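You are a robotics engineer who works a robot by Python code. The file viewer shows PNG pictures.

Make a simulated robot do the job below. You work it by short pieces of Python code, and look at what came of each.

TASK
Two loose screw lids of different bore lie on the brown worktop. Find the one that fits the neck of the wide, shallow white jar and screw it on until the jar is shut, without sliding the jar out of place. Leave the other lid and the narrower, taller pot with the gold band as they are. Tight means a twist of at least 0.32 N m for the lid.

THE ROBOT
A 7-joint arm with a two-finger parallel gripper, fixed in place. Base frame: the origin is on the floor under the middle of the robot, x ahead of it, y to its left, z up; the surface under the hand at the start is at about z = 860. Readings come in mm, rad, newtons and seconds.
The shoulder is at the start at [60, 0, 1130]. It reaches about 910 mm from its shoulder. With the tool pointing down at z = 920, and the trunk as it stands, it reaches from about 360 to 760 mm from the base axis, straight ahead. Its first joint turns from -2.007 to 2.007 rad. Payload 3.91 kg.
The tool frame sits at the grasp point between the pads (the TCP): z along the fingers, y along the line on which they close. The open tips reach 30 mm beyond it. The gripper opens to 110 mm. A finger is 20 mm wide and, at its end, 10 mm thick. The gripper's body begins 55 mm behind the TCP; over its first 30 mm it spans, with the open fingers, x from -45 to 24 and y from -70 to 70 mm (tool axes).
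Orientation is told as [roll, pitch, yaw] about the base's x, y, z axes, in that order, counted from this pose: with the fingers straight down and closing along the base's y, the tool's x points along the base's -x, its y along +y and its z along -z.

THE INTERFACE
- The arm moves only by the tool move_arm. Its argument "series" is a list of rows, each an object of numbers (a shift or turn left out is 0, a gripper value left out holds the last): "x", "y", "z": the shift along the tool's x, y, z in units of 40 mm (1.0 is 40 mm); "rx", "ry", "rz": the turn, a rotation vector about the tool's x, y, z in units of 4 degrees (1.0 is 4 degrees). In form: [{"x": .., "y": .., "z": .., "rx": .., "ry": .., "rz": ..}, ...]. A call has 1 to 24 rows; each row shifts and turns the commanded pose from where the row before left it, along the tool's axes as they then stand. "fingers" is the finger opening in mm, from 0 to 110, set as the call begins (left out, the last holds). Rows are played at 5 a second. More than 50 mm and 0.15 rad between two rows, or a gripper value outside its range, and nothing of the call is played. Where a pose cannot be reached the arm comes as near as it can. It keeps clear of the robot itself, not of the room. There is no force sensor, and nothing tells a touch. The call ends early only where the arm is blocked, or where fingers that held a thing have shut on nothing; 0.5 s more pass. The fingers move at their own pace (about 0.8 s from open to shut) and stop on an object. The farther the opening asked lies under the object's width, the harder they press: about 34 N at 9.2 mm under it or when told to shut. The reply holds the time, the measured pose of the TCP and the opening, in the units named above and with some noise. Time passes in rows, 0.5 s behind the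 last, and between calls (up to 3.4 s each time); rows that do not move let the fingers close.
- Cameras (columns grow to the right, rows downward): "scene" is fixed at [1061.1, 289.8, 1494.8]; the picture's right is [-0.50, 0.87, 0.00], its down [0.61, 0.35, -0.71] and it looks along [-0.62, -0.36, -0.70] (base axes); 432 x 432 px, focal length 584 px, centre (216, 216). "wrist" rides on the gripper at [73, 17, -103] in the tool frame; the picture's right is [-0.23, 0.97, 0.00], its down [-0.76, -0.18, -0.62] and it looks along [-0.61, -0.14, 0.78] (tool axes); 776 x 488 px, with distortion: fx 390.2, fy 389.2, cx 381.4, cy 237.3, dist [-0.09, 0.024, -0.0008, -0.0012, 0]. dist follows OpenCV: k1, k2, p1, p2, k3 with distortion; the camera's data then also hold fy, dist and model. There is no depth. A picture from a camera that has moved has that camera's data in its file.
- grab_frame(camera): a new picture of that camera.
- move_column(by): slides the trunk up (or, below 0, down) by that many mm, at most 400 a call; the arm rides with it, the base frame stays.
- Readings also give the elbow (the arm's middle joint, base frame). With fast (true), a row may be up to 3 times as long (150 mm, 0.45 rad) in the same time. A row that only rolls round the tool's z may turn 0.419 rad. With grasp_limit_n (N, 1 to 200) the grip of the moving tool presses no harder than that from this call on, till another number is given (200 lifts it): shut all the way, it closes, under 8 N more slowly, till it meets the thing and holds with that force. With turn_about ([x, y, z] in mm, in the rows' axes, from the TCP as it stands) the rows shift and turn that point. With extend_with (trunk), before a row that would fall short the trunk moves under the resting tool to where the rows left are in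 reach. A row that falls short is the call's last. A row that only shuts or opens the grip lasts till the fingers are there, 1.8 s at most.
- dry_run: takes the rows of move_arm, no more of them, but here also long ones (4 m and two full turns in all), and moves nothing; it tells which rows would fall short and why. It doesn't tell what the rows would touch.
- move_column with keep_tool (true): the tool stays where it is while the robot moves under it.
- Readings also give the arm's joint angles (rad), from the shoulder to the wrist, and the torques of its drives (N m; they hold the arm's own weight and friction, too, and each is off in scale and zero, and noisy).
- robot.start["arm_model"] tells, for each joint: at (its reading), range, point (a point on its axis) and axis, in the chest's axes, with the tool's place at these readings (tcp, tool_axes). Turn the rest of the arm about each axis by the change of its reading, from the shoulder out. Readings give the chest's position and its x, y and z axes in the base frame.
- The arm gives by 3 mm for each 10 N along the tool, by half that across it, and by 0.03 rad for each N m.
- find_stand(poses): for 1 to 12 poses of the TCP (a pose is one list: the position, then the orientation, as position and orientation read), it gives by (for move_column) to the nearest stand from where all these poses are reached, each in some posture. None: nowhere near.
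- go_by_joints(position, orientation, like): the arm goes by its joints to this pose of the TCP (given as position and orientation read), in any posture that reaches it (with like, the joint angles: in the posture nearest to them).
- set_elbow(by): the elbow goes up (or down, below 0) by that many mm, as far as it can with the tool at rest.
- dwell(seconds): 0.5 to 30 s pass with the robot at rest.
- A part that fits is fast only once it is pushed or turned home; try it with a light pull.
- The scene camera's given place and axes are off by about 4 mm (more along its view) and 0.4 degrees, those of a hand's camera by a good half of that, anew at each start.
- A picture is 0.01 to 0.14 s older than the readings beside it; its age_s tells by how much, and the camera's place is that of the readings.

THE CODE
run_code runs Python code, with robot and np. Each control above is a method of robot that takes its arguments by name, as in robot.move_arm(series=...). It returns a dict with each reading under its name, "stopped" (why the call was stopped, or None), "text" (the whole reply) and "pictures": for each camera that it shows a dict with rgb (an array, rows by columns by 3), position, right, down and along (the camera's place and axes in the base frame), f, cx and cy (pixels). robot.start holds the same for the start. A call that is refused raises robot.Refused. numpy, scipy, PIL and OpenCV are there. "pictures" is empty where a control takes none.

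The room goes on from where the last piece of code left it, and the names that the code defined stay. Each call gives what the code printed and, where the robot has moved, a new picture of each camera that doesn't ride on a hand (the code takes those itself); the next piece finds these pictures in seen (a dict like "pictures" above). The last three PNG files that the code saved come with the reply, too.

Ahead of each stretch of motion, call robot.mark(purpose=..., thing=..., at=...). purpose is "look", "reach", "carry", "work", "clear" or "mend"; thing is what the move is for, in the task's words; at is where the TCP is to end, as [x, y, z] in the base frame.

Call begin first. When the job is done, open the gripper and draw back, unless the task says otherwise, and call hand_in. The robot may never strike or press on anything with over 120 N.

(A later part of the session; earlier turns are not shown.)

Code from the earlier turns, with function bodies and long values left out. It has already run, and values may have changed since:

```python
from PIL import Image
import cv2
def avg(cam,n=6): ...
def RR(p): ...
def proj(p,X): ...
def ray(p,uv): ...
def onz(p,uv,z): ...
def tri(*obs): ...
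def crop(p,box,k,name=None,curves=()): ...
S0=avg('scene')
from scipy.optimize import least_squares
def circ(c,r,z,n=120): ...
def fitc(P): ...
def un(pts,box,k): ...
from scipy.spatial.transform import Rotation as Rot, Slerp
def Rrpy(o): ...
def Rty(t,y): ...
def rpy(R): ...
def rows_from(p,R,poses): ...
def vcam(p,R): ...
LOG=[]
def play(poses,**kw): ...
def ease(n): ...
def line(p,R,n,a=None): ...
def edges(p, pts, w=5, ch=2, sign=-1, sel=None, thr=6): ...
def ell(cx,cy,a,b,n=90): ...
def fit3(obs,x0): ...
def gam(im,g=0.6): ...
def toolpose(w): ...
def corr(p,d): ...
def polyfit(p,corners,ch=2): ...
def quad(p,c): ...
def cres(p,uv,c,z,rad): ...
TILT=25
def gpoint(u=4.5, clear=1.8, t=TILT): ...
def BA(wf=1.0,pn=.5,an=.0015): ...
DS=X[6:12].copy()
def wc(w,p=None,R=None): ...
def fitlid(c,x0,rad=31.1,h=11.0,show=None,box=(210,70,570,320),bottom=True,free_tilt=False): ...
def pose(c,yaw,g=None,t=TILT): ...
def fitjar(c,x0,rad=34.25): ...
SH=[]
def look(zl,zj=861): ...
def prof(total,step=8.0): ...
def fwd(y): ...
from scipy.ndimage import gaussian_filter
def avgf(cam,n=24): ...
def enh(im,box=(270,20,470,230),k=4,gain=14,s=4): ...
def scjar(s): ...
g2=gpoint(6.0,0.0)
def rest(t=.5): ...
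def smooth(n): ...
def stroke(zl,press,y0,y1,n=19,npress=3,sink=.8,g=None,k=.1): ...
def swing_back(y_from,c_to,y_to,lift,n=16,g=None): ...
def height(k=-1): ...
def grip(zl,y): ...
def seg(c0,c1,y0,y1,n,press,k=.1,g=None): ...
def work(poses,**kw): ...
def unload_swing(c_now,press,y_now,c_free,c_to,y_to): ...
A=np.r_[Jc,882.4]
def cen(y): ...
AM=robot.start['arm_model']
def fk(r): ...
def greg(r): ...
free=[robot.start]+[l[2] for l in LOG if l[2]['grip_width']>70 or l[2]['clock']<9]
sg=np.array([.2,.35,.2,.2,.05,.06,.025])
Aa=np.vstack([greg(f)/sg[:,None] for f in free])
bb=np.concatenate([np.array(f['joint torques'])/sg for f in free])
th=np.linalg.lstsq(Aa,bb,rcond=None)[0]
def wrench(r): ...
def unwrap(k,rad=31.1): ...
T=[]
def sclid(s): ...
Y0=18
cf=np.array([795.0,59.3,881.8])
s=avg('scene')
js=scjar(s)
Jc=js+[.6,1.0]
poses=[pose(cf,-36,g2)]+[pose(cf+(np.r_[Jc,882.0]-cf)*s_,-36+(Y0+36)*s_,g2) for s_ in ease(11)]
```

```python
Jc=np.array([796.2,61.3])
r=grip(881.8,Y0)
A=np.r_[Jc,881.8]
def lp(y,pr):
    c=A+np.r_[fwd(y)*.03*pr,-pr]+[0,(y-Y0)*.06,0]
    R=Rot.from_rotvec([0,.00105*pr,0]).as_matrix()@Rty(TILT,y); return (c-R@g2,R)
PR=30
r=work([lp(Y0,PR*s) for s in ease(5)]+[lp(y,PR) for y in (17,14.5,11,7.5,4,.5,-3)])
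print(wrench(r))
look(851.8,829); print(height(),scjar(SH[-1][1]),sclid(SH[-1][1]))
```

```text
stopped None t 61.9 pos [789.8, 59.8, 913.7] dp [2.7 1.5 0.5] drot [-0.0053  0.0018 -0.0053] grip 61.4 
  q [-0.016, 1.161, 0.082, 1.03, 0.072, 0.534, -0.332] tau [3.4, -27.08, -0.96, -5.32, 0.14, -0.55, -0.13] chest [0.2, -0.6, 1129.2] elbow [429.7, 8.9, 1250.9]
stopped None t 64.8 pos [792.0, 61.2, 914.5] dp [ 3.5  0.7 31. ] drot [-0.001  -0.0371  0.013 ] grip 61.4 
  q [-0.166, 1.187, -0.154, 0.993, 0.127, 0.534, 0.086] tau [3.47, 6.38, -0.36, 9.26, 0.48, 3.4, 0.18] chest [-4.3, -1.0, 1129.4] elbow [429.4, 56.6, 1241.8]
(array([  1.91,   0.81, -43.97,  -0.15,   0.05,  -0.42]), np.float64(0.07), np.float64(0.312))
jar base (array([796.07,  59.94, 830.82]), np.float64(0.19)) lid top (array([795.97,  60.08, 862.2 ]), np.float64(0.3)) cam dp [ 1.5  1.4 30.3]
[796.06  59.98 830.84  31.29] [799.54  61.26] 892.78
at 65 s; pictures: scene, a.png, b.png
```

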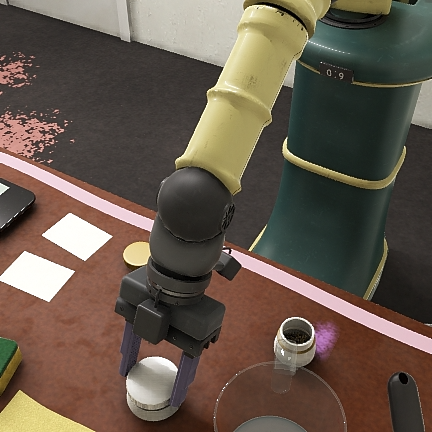

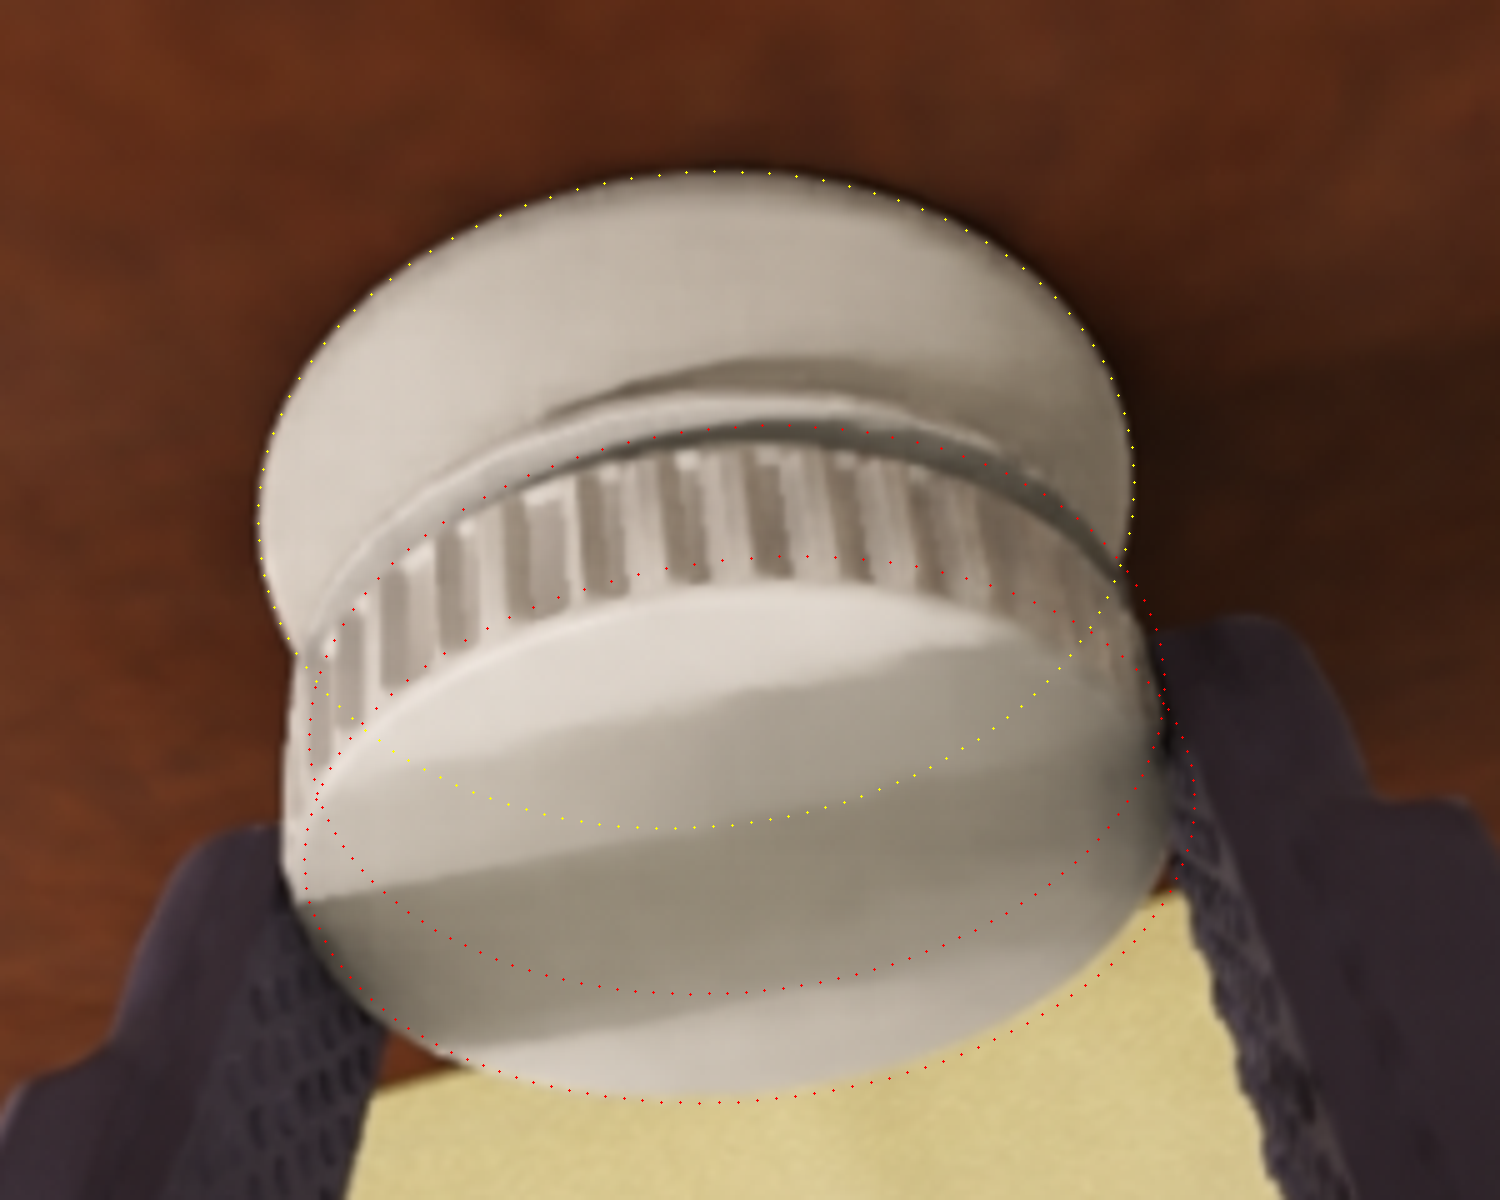

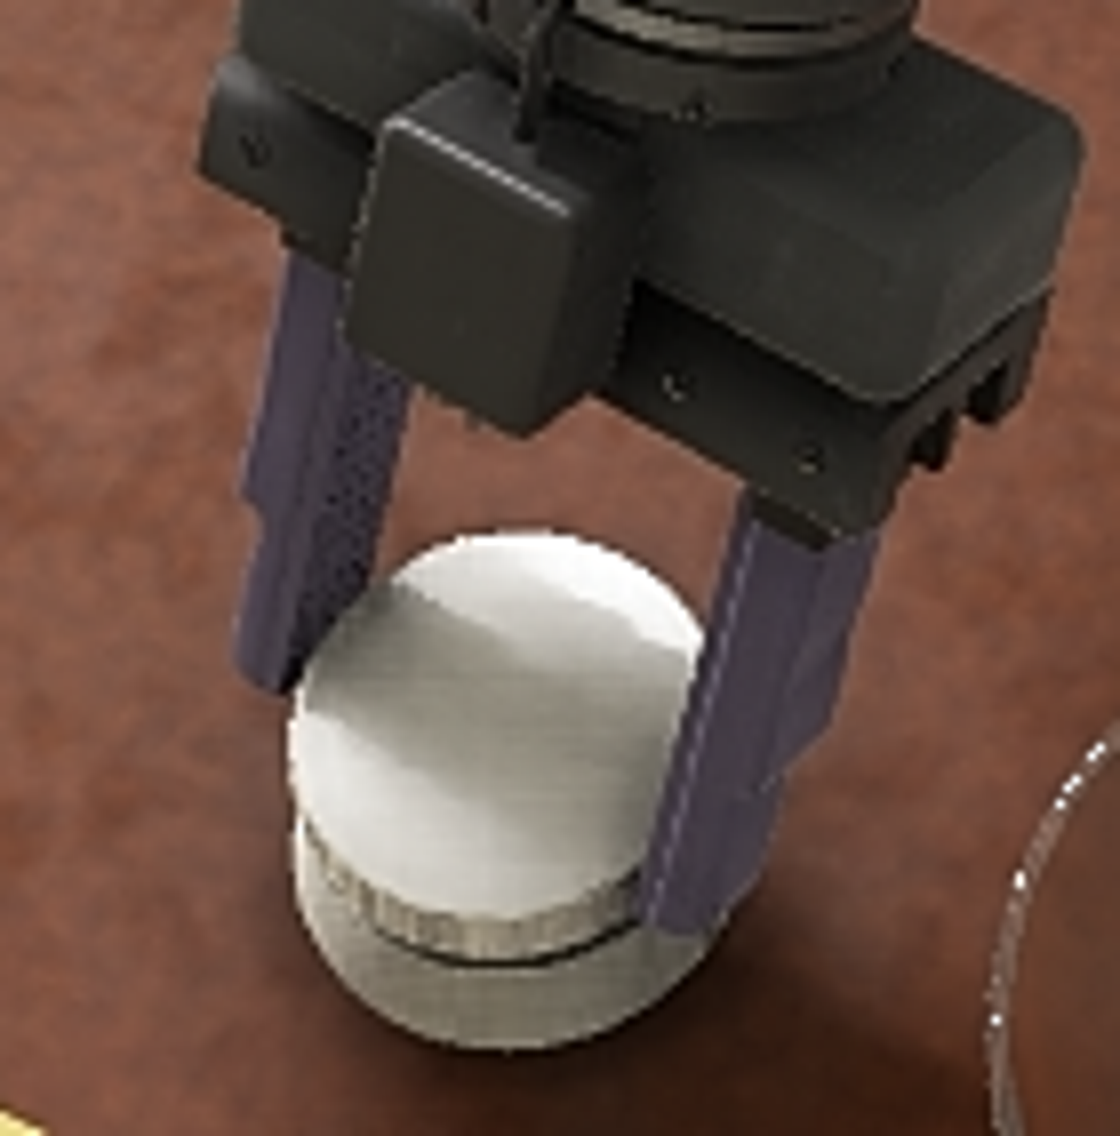

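```python
def lp2(y,pr,dx):
    p,R=lp(y,pr); return (p+[dx,0,0],R)
r=work([lp2(y,pr,dx) for y,pr,dx in ((-4,32,-.6),(-6,34,-1.2),(-9,35,-1.6),(-12,35,-1.8),(-15,35,-2),(-18,35,-2))])
print(wrench(r))
look(846.8,825); print(height(),scjar(SH[-1][1]),sclid(SH[-1][1]))
```

```text
stopped None t 66.2 pos [789.6, 62.6, 915.0] dp [ 2.4  0.8 36.5] drot [-0.0089 -0.0482  0.0188] grip 61.4 
  q [-0.271, 1.223, -0.328, 0.949, 0.161, 0.595, 0.396] tau [3.09, 13.0, 4.46, 12.03, 1.52, 4.62, 0.22] chest [-5.4, 0.7, 1129.3] elbow [427.3, 89.3, 1229.5]
(array([  0.1 ,   1.46, -54.33,  -0.03,   0.1 ,  -0.41]), np.float64(0.09), np.float64(0.352))
jar base (array([794.06,  58.99, 826.01]), np.float64(0.3)) lid top (array([794.16,  58.85, 856.93]), np.float64(0.41)) cam dp [ 3.3  1.7 35.3]
[794.03  58.98 826.04  30.96] [798.87  60.82] 892.87
at 66 s; pictures: scene, a.png, b.png
```

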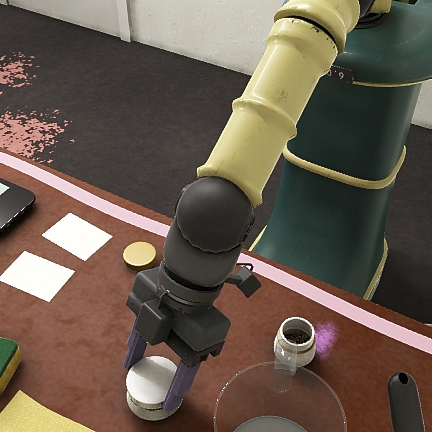

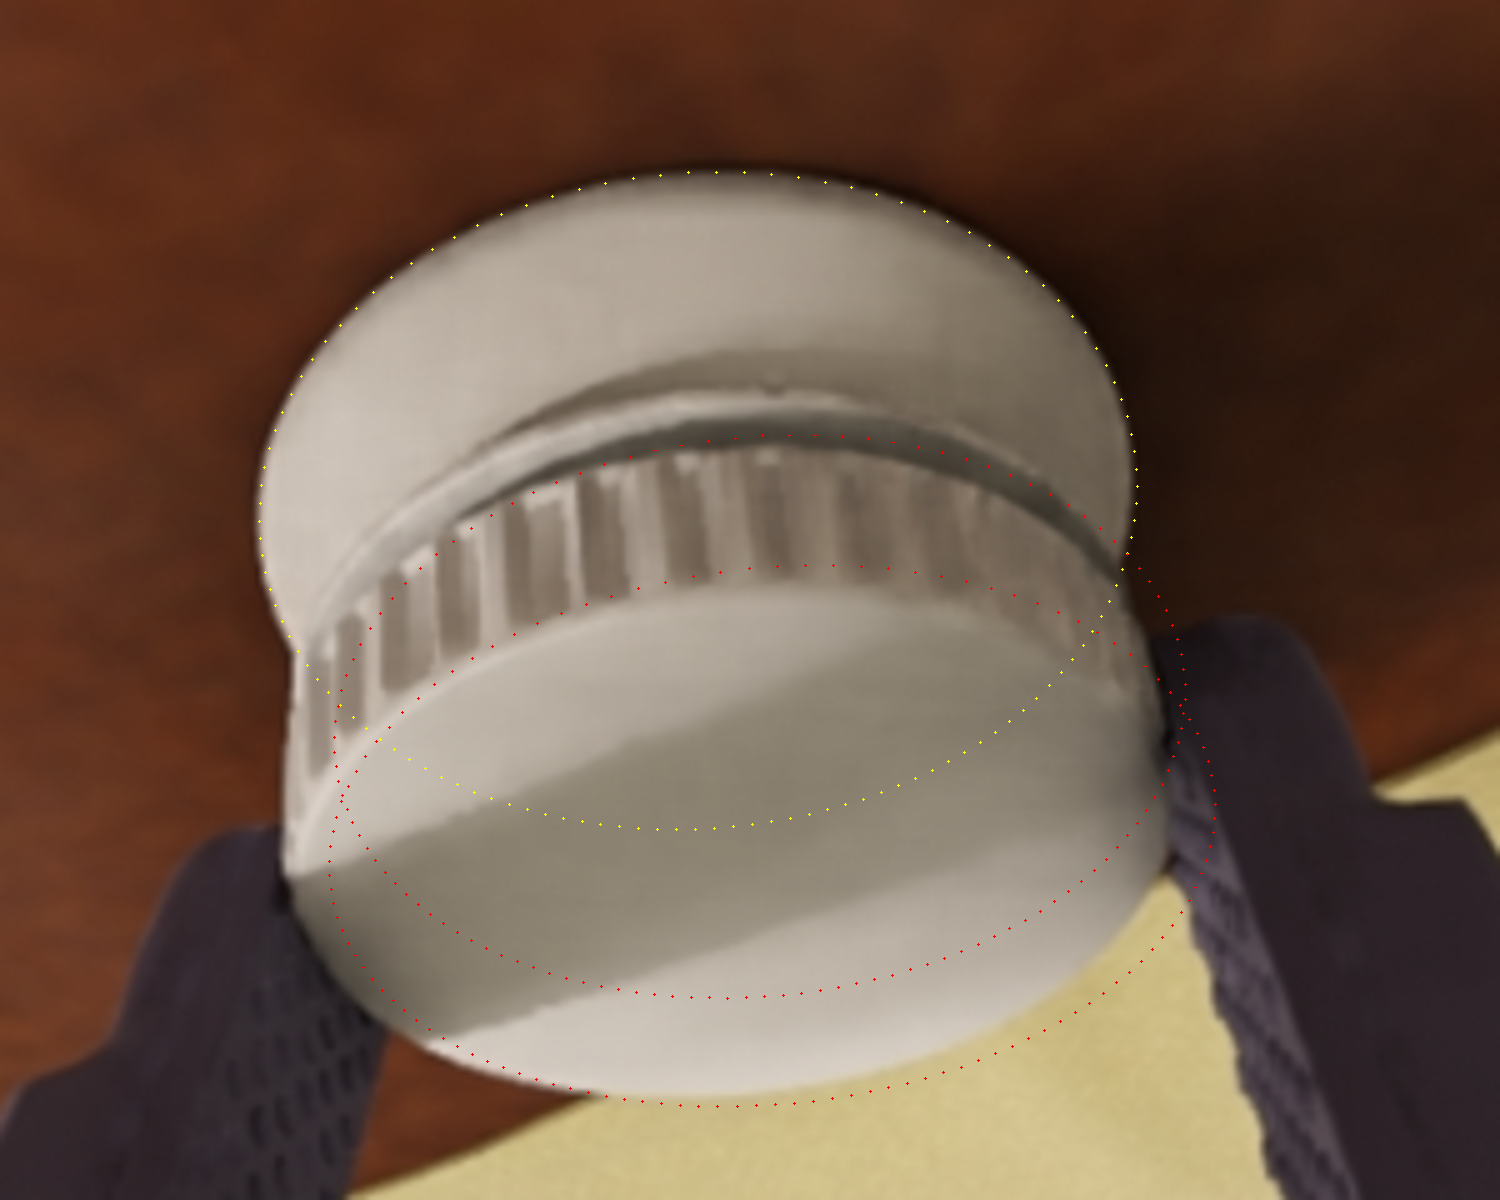

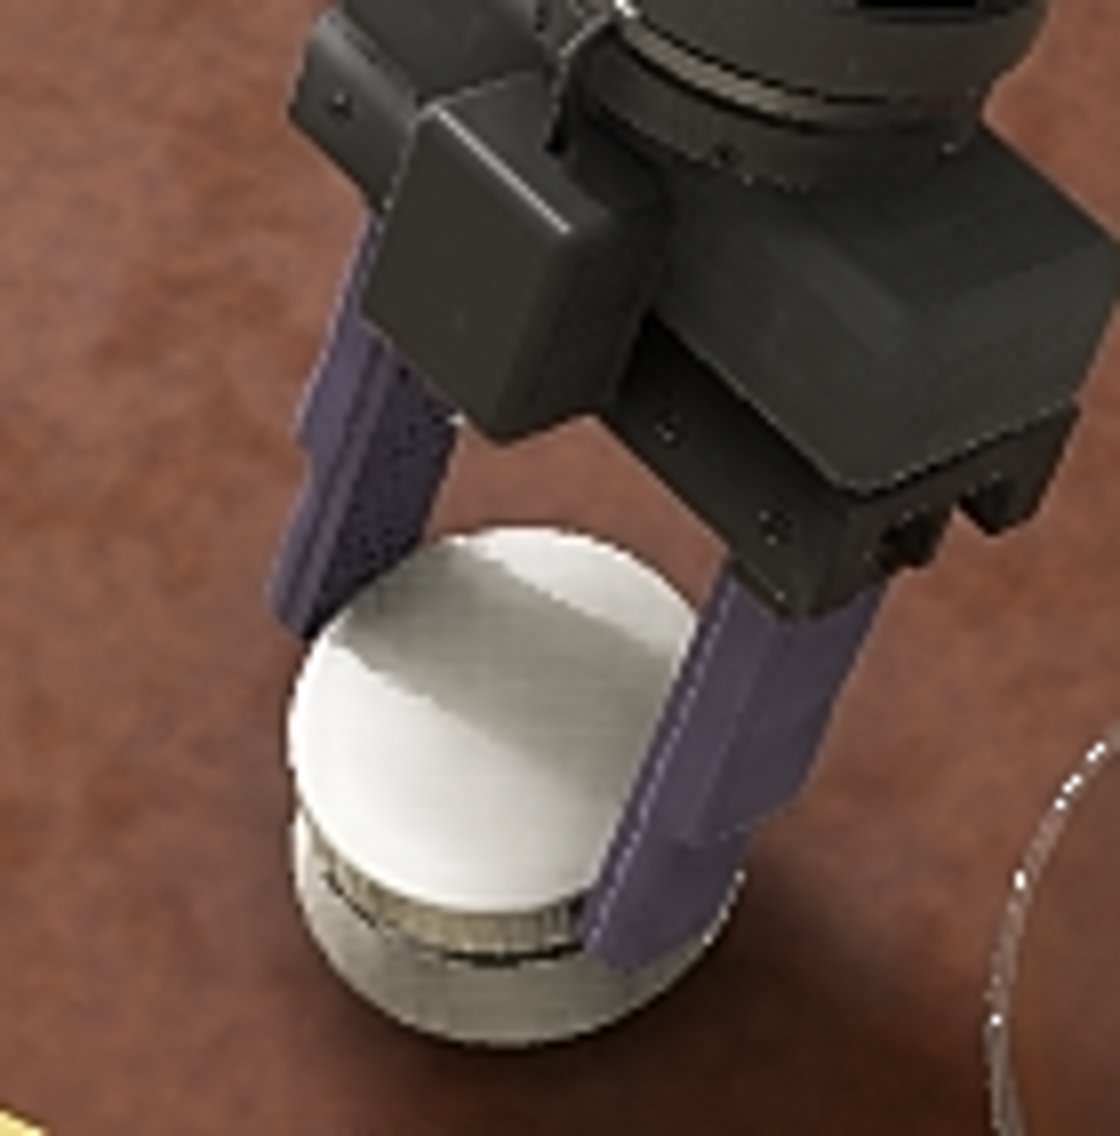

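```python
for i in range(2):
    r=rest(.5); print(wrench(r))
```

```text
t 66.7 dp [ 2.3  0.8 36.5] drot [-0.0068 -0.0499  0.011 ] grip 61.4 q [-0.272, 1.225, -0.332, 0.948, 0.161, 0.597, 0.407] tau [2.56, 13.77, 3.61, 11.56, 1.29, 4.76, 0.03]
(array([ -1.91,   1.71, -51.36,  -0.25,   0.09,  -0.3 ]), np.float64(0.09), np.float64(0.162))
t 67.2 dp [ 2.3  0.8 36.4] drot [-0.0058 -0.0492  0.0054] grip 61.4 q [-0.272, 1.225, -0.333, 0.948, 0.162, 0.597, 0.41] tau [2.84, 13.41, 3.76, 11.85, 1.23, 4.68, -0.04]
(array([ -1.29,   1.3 , -52.4 ,  -0.22,   0.08,  -0.2 ]), np.float64(0.09), np.float64(0.092))
at 67 s; pictures: scene
```

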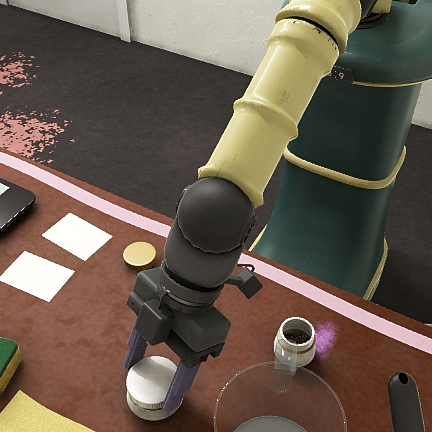

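```python
pf=pose([793.8,58.5,881.6],-18,g2)
r=work(line(pf[0],pf[1],5)); print(wrench(r),scjar(avg('scene')))
assert abs(wrench(r)[0][2])<8
Re=Rty(TILT,0); pe=pf[0]+np.array([-85,-5,125.])
P=[pf[0],pf[0]-pf[1][:,2]*60,pe]; sl=Slerp([0,1],Rot.from_matrix([pf[1],Re]))
poses=[pf]+[((1-s)**2*P[0]+2*s*(1-s)*P[1]+s*s*P[2],sl(min(s,1)).as_matrix()) for s in ease(8)]
robot.mark(purpose='clear',thing='white jar with its lid screwed on',at=[float(v) for v in pe])
r=play(poses,fingers=95)
SE=avg('scene'); WE=avg('wrist'); print(scjar(SE),sclid(SE),'start',scjar(S0))
Image.fromarray(np.hstack([crop(S0,(0,160,432,432),2),crop(SE,(0,160,432,432),2)])).save('a.png')
Image.fromarray(WE['rgb']).resize((1552,976),Image.LANCZOS).save('w.png')
crop(SE,(110,335,205,430),10,'b.png');
```

```text
stopped None t 68.6 pos [785.8, 60.3, 915.1] dp [ 1.1 -1.2  2.1] drot [ 0.001   0.0032 -0.0038] grip 61.4 
  q [-0.276, 1.19, -0.328, 1.009, 0.164, 0.581, 0.407] tau [3.0, -28.27, -3.95, -5.27, -0.01, -0.5, -0.08] chest [-0.2, 0.7, 1129.1] elbow [422.5, 90.3, 1241.7]
(array([-0.86,  0.86,  0.39, -0.24, -0.12, -0.14]), np.float64(0.07), np.float64(0.052)) [792.82  58.5 ]
stopped None t 71.1 pos [698.6, 56.2, 1039.3] dp [-1.1 -0.3  1.3] drot [ 0.0018  0.0013 -0.0072] grip 95.4 
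  q [-0.206, 0.747, -0.168, 1.506, 0.147, 0.466, 0.0] tau [3.35, -22.62, -2.95, -5.82, 0.03, -0.42, -0.11] chest [-0.3, 0.8, 1128.9] elbow [346.7, 51.9, 1387.5]
[792.88  58.93] 892.85 start [794.11  59.05]
at 71 s; pictures: scene, a.png, w.png, b.png
```

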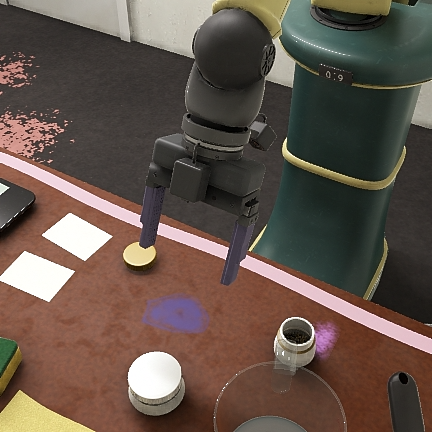

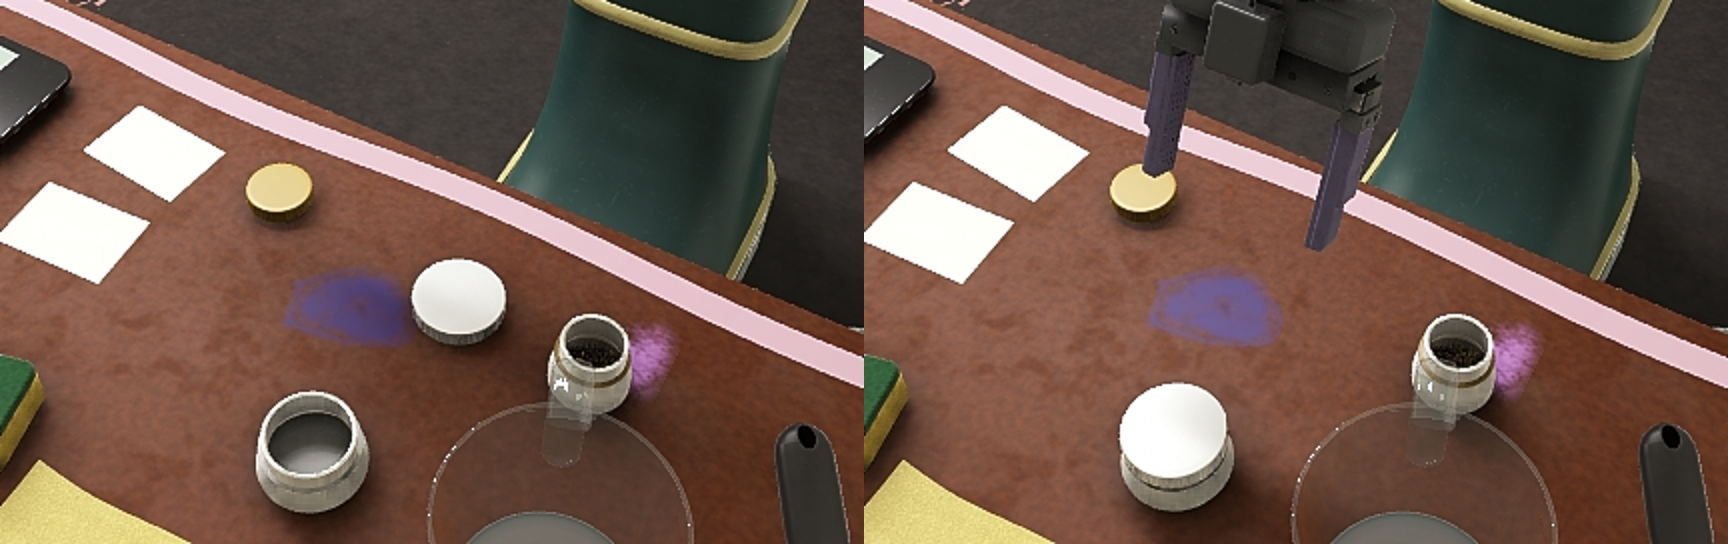

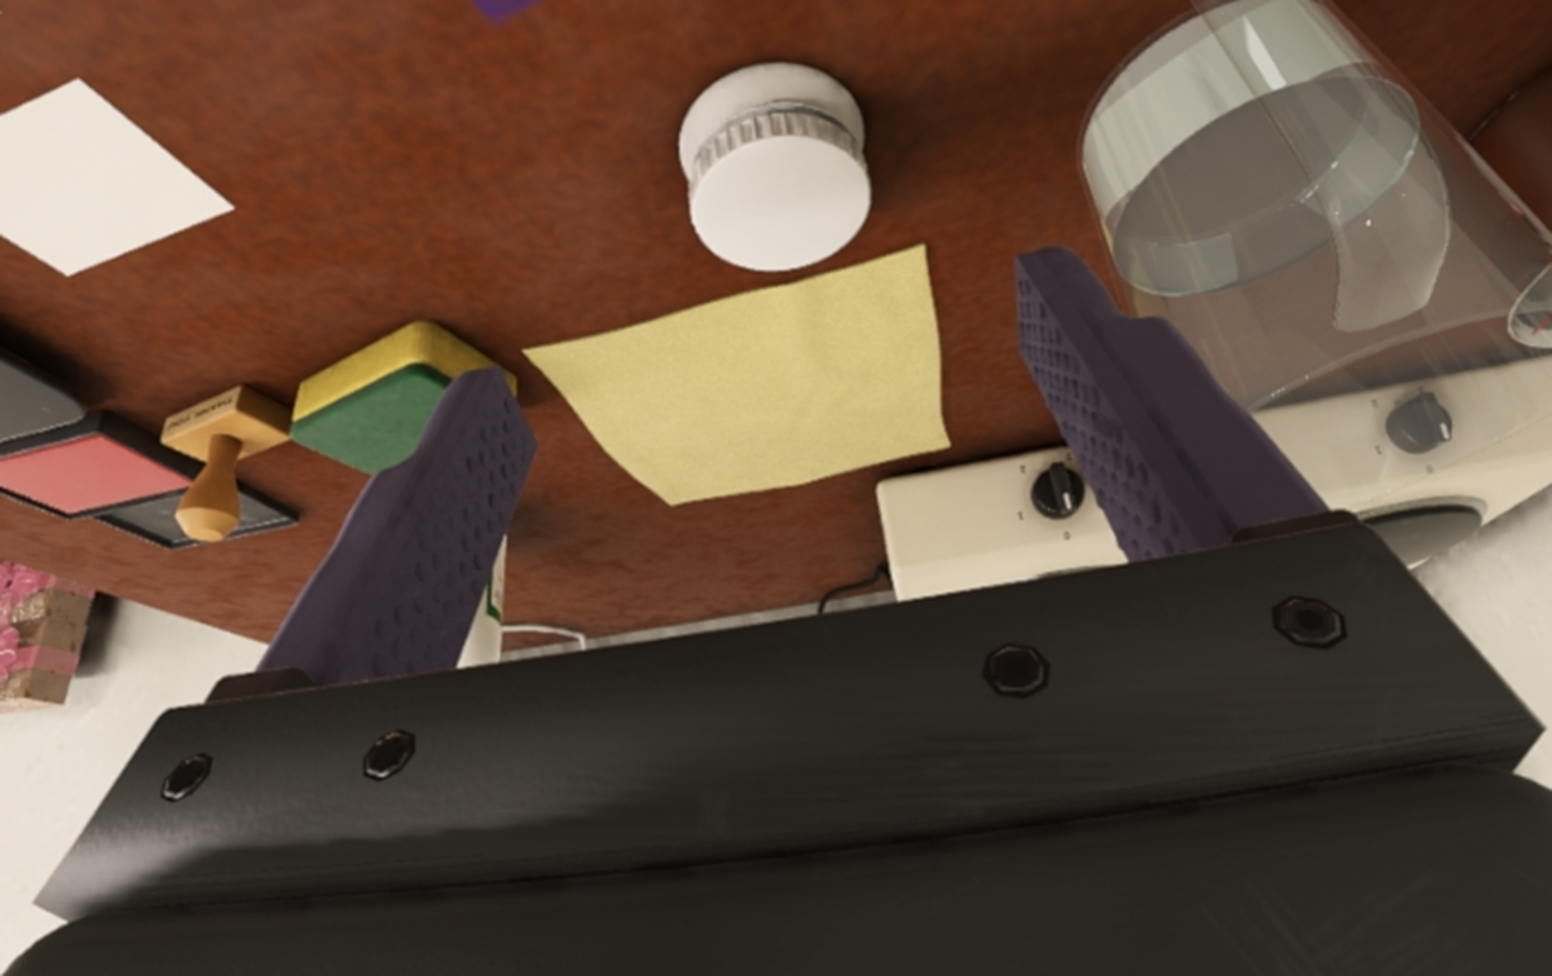

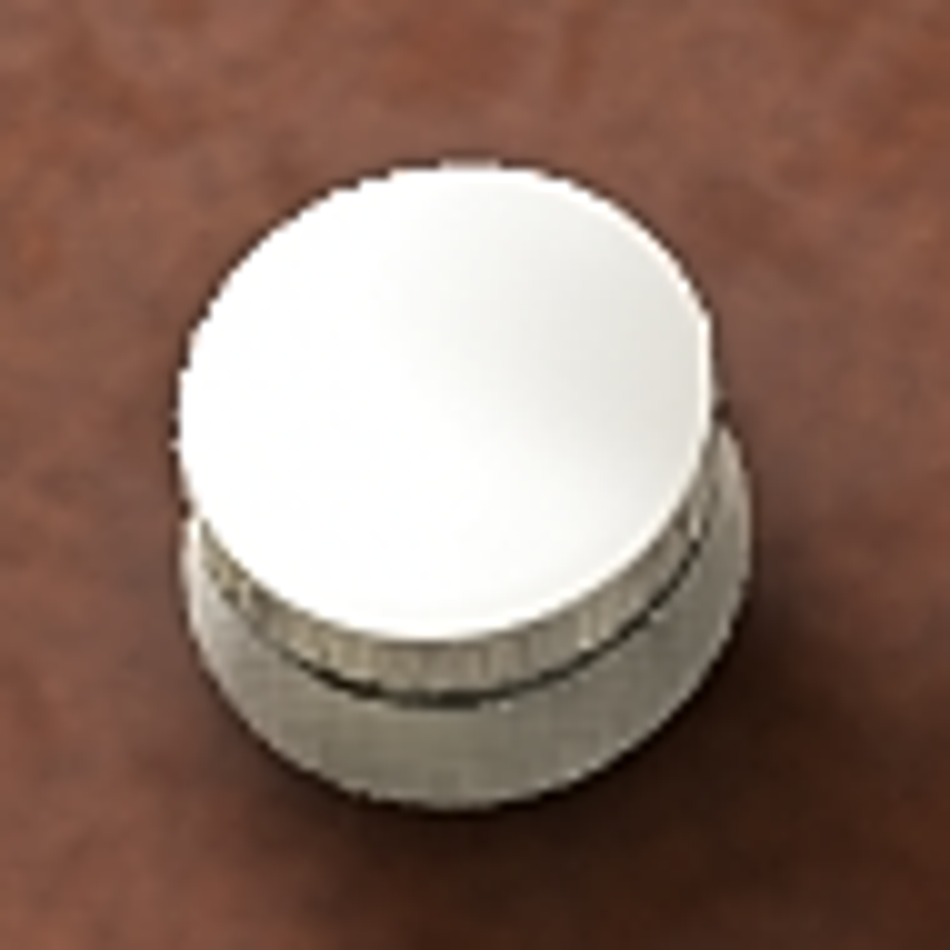

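Request:
hand_in()

```text
Handed in.
```

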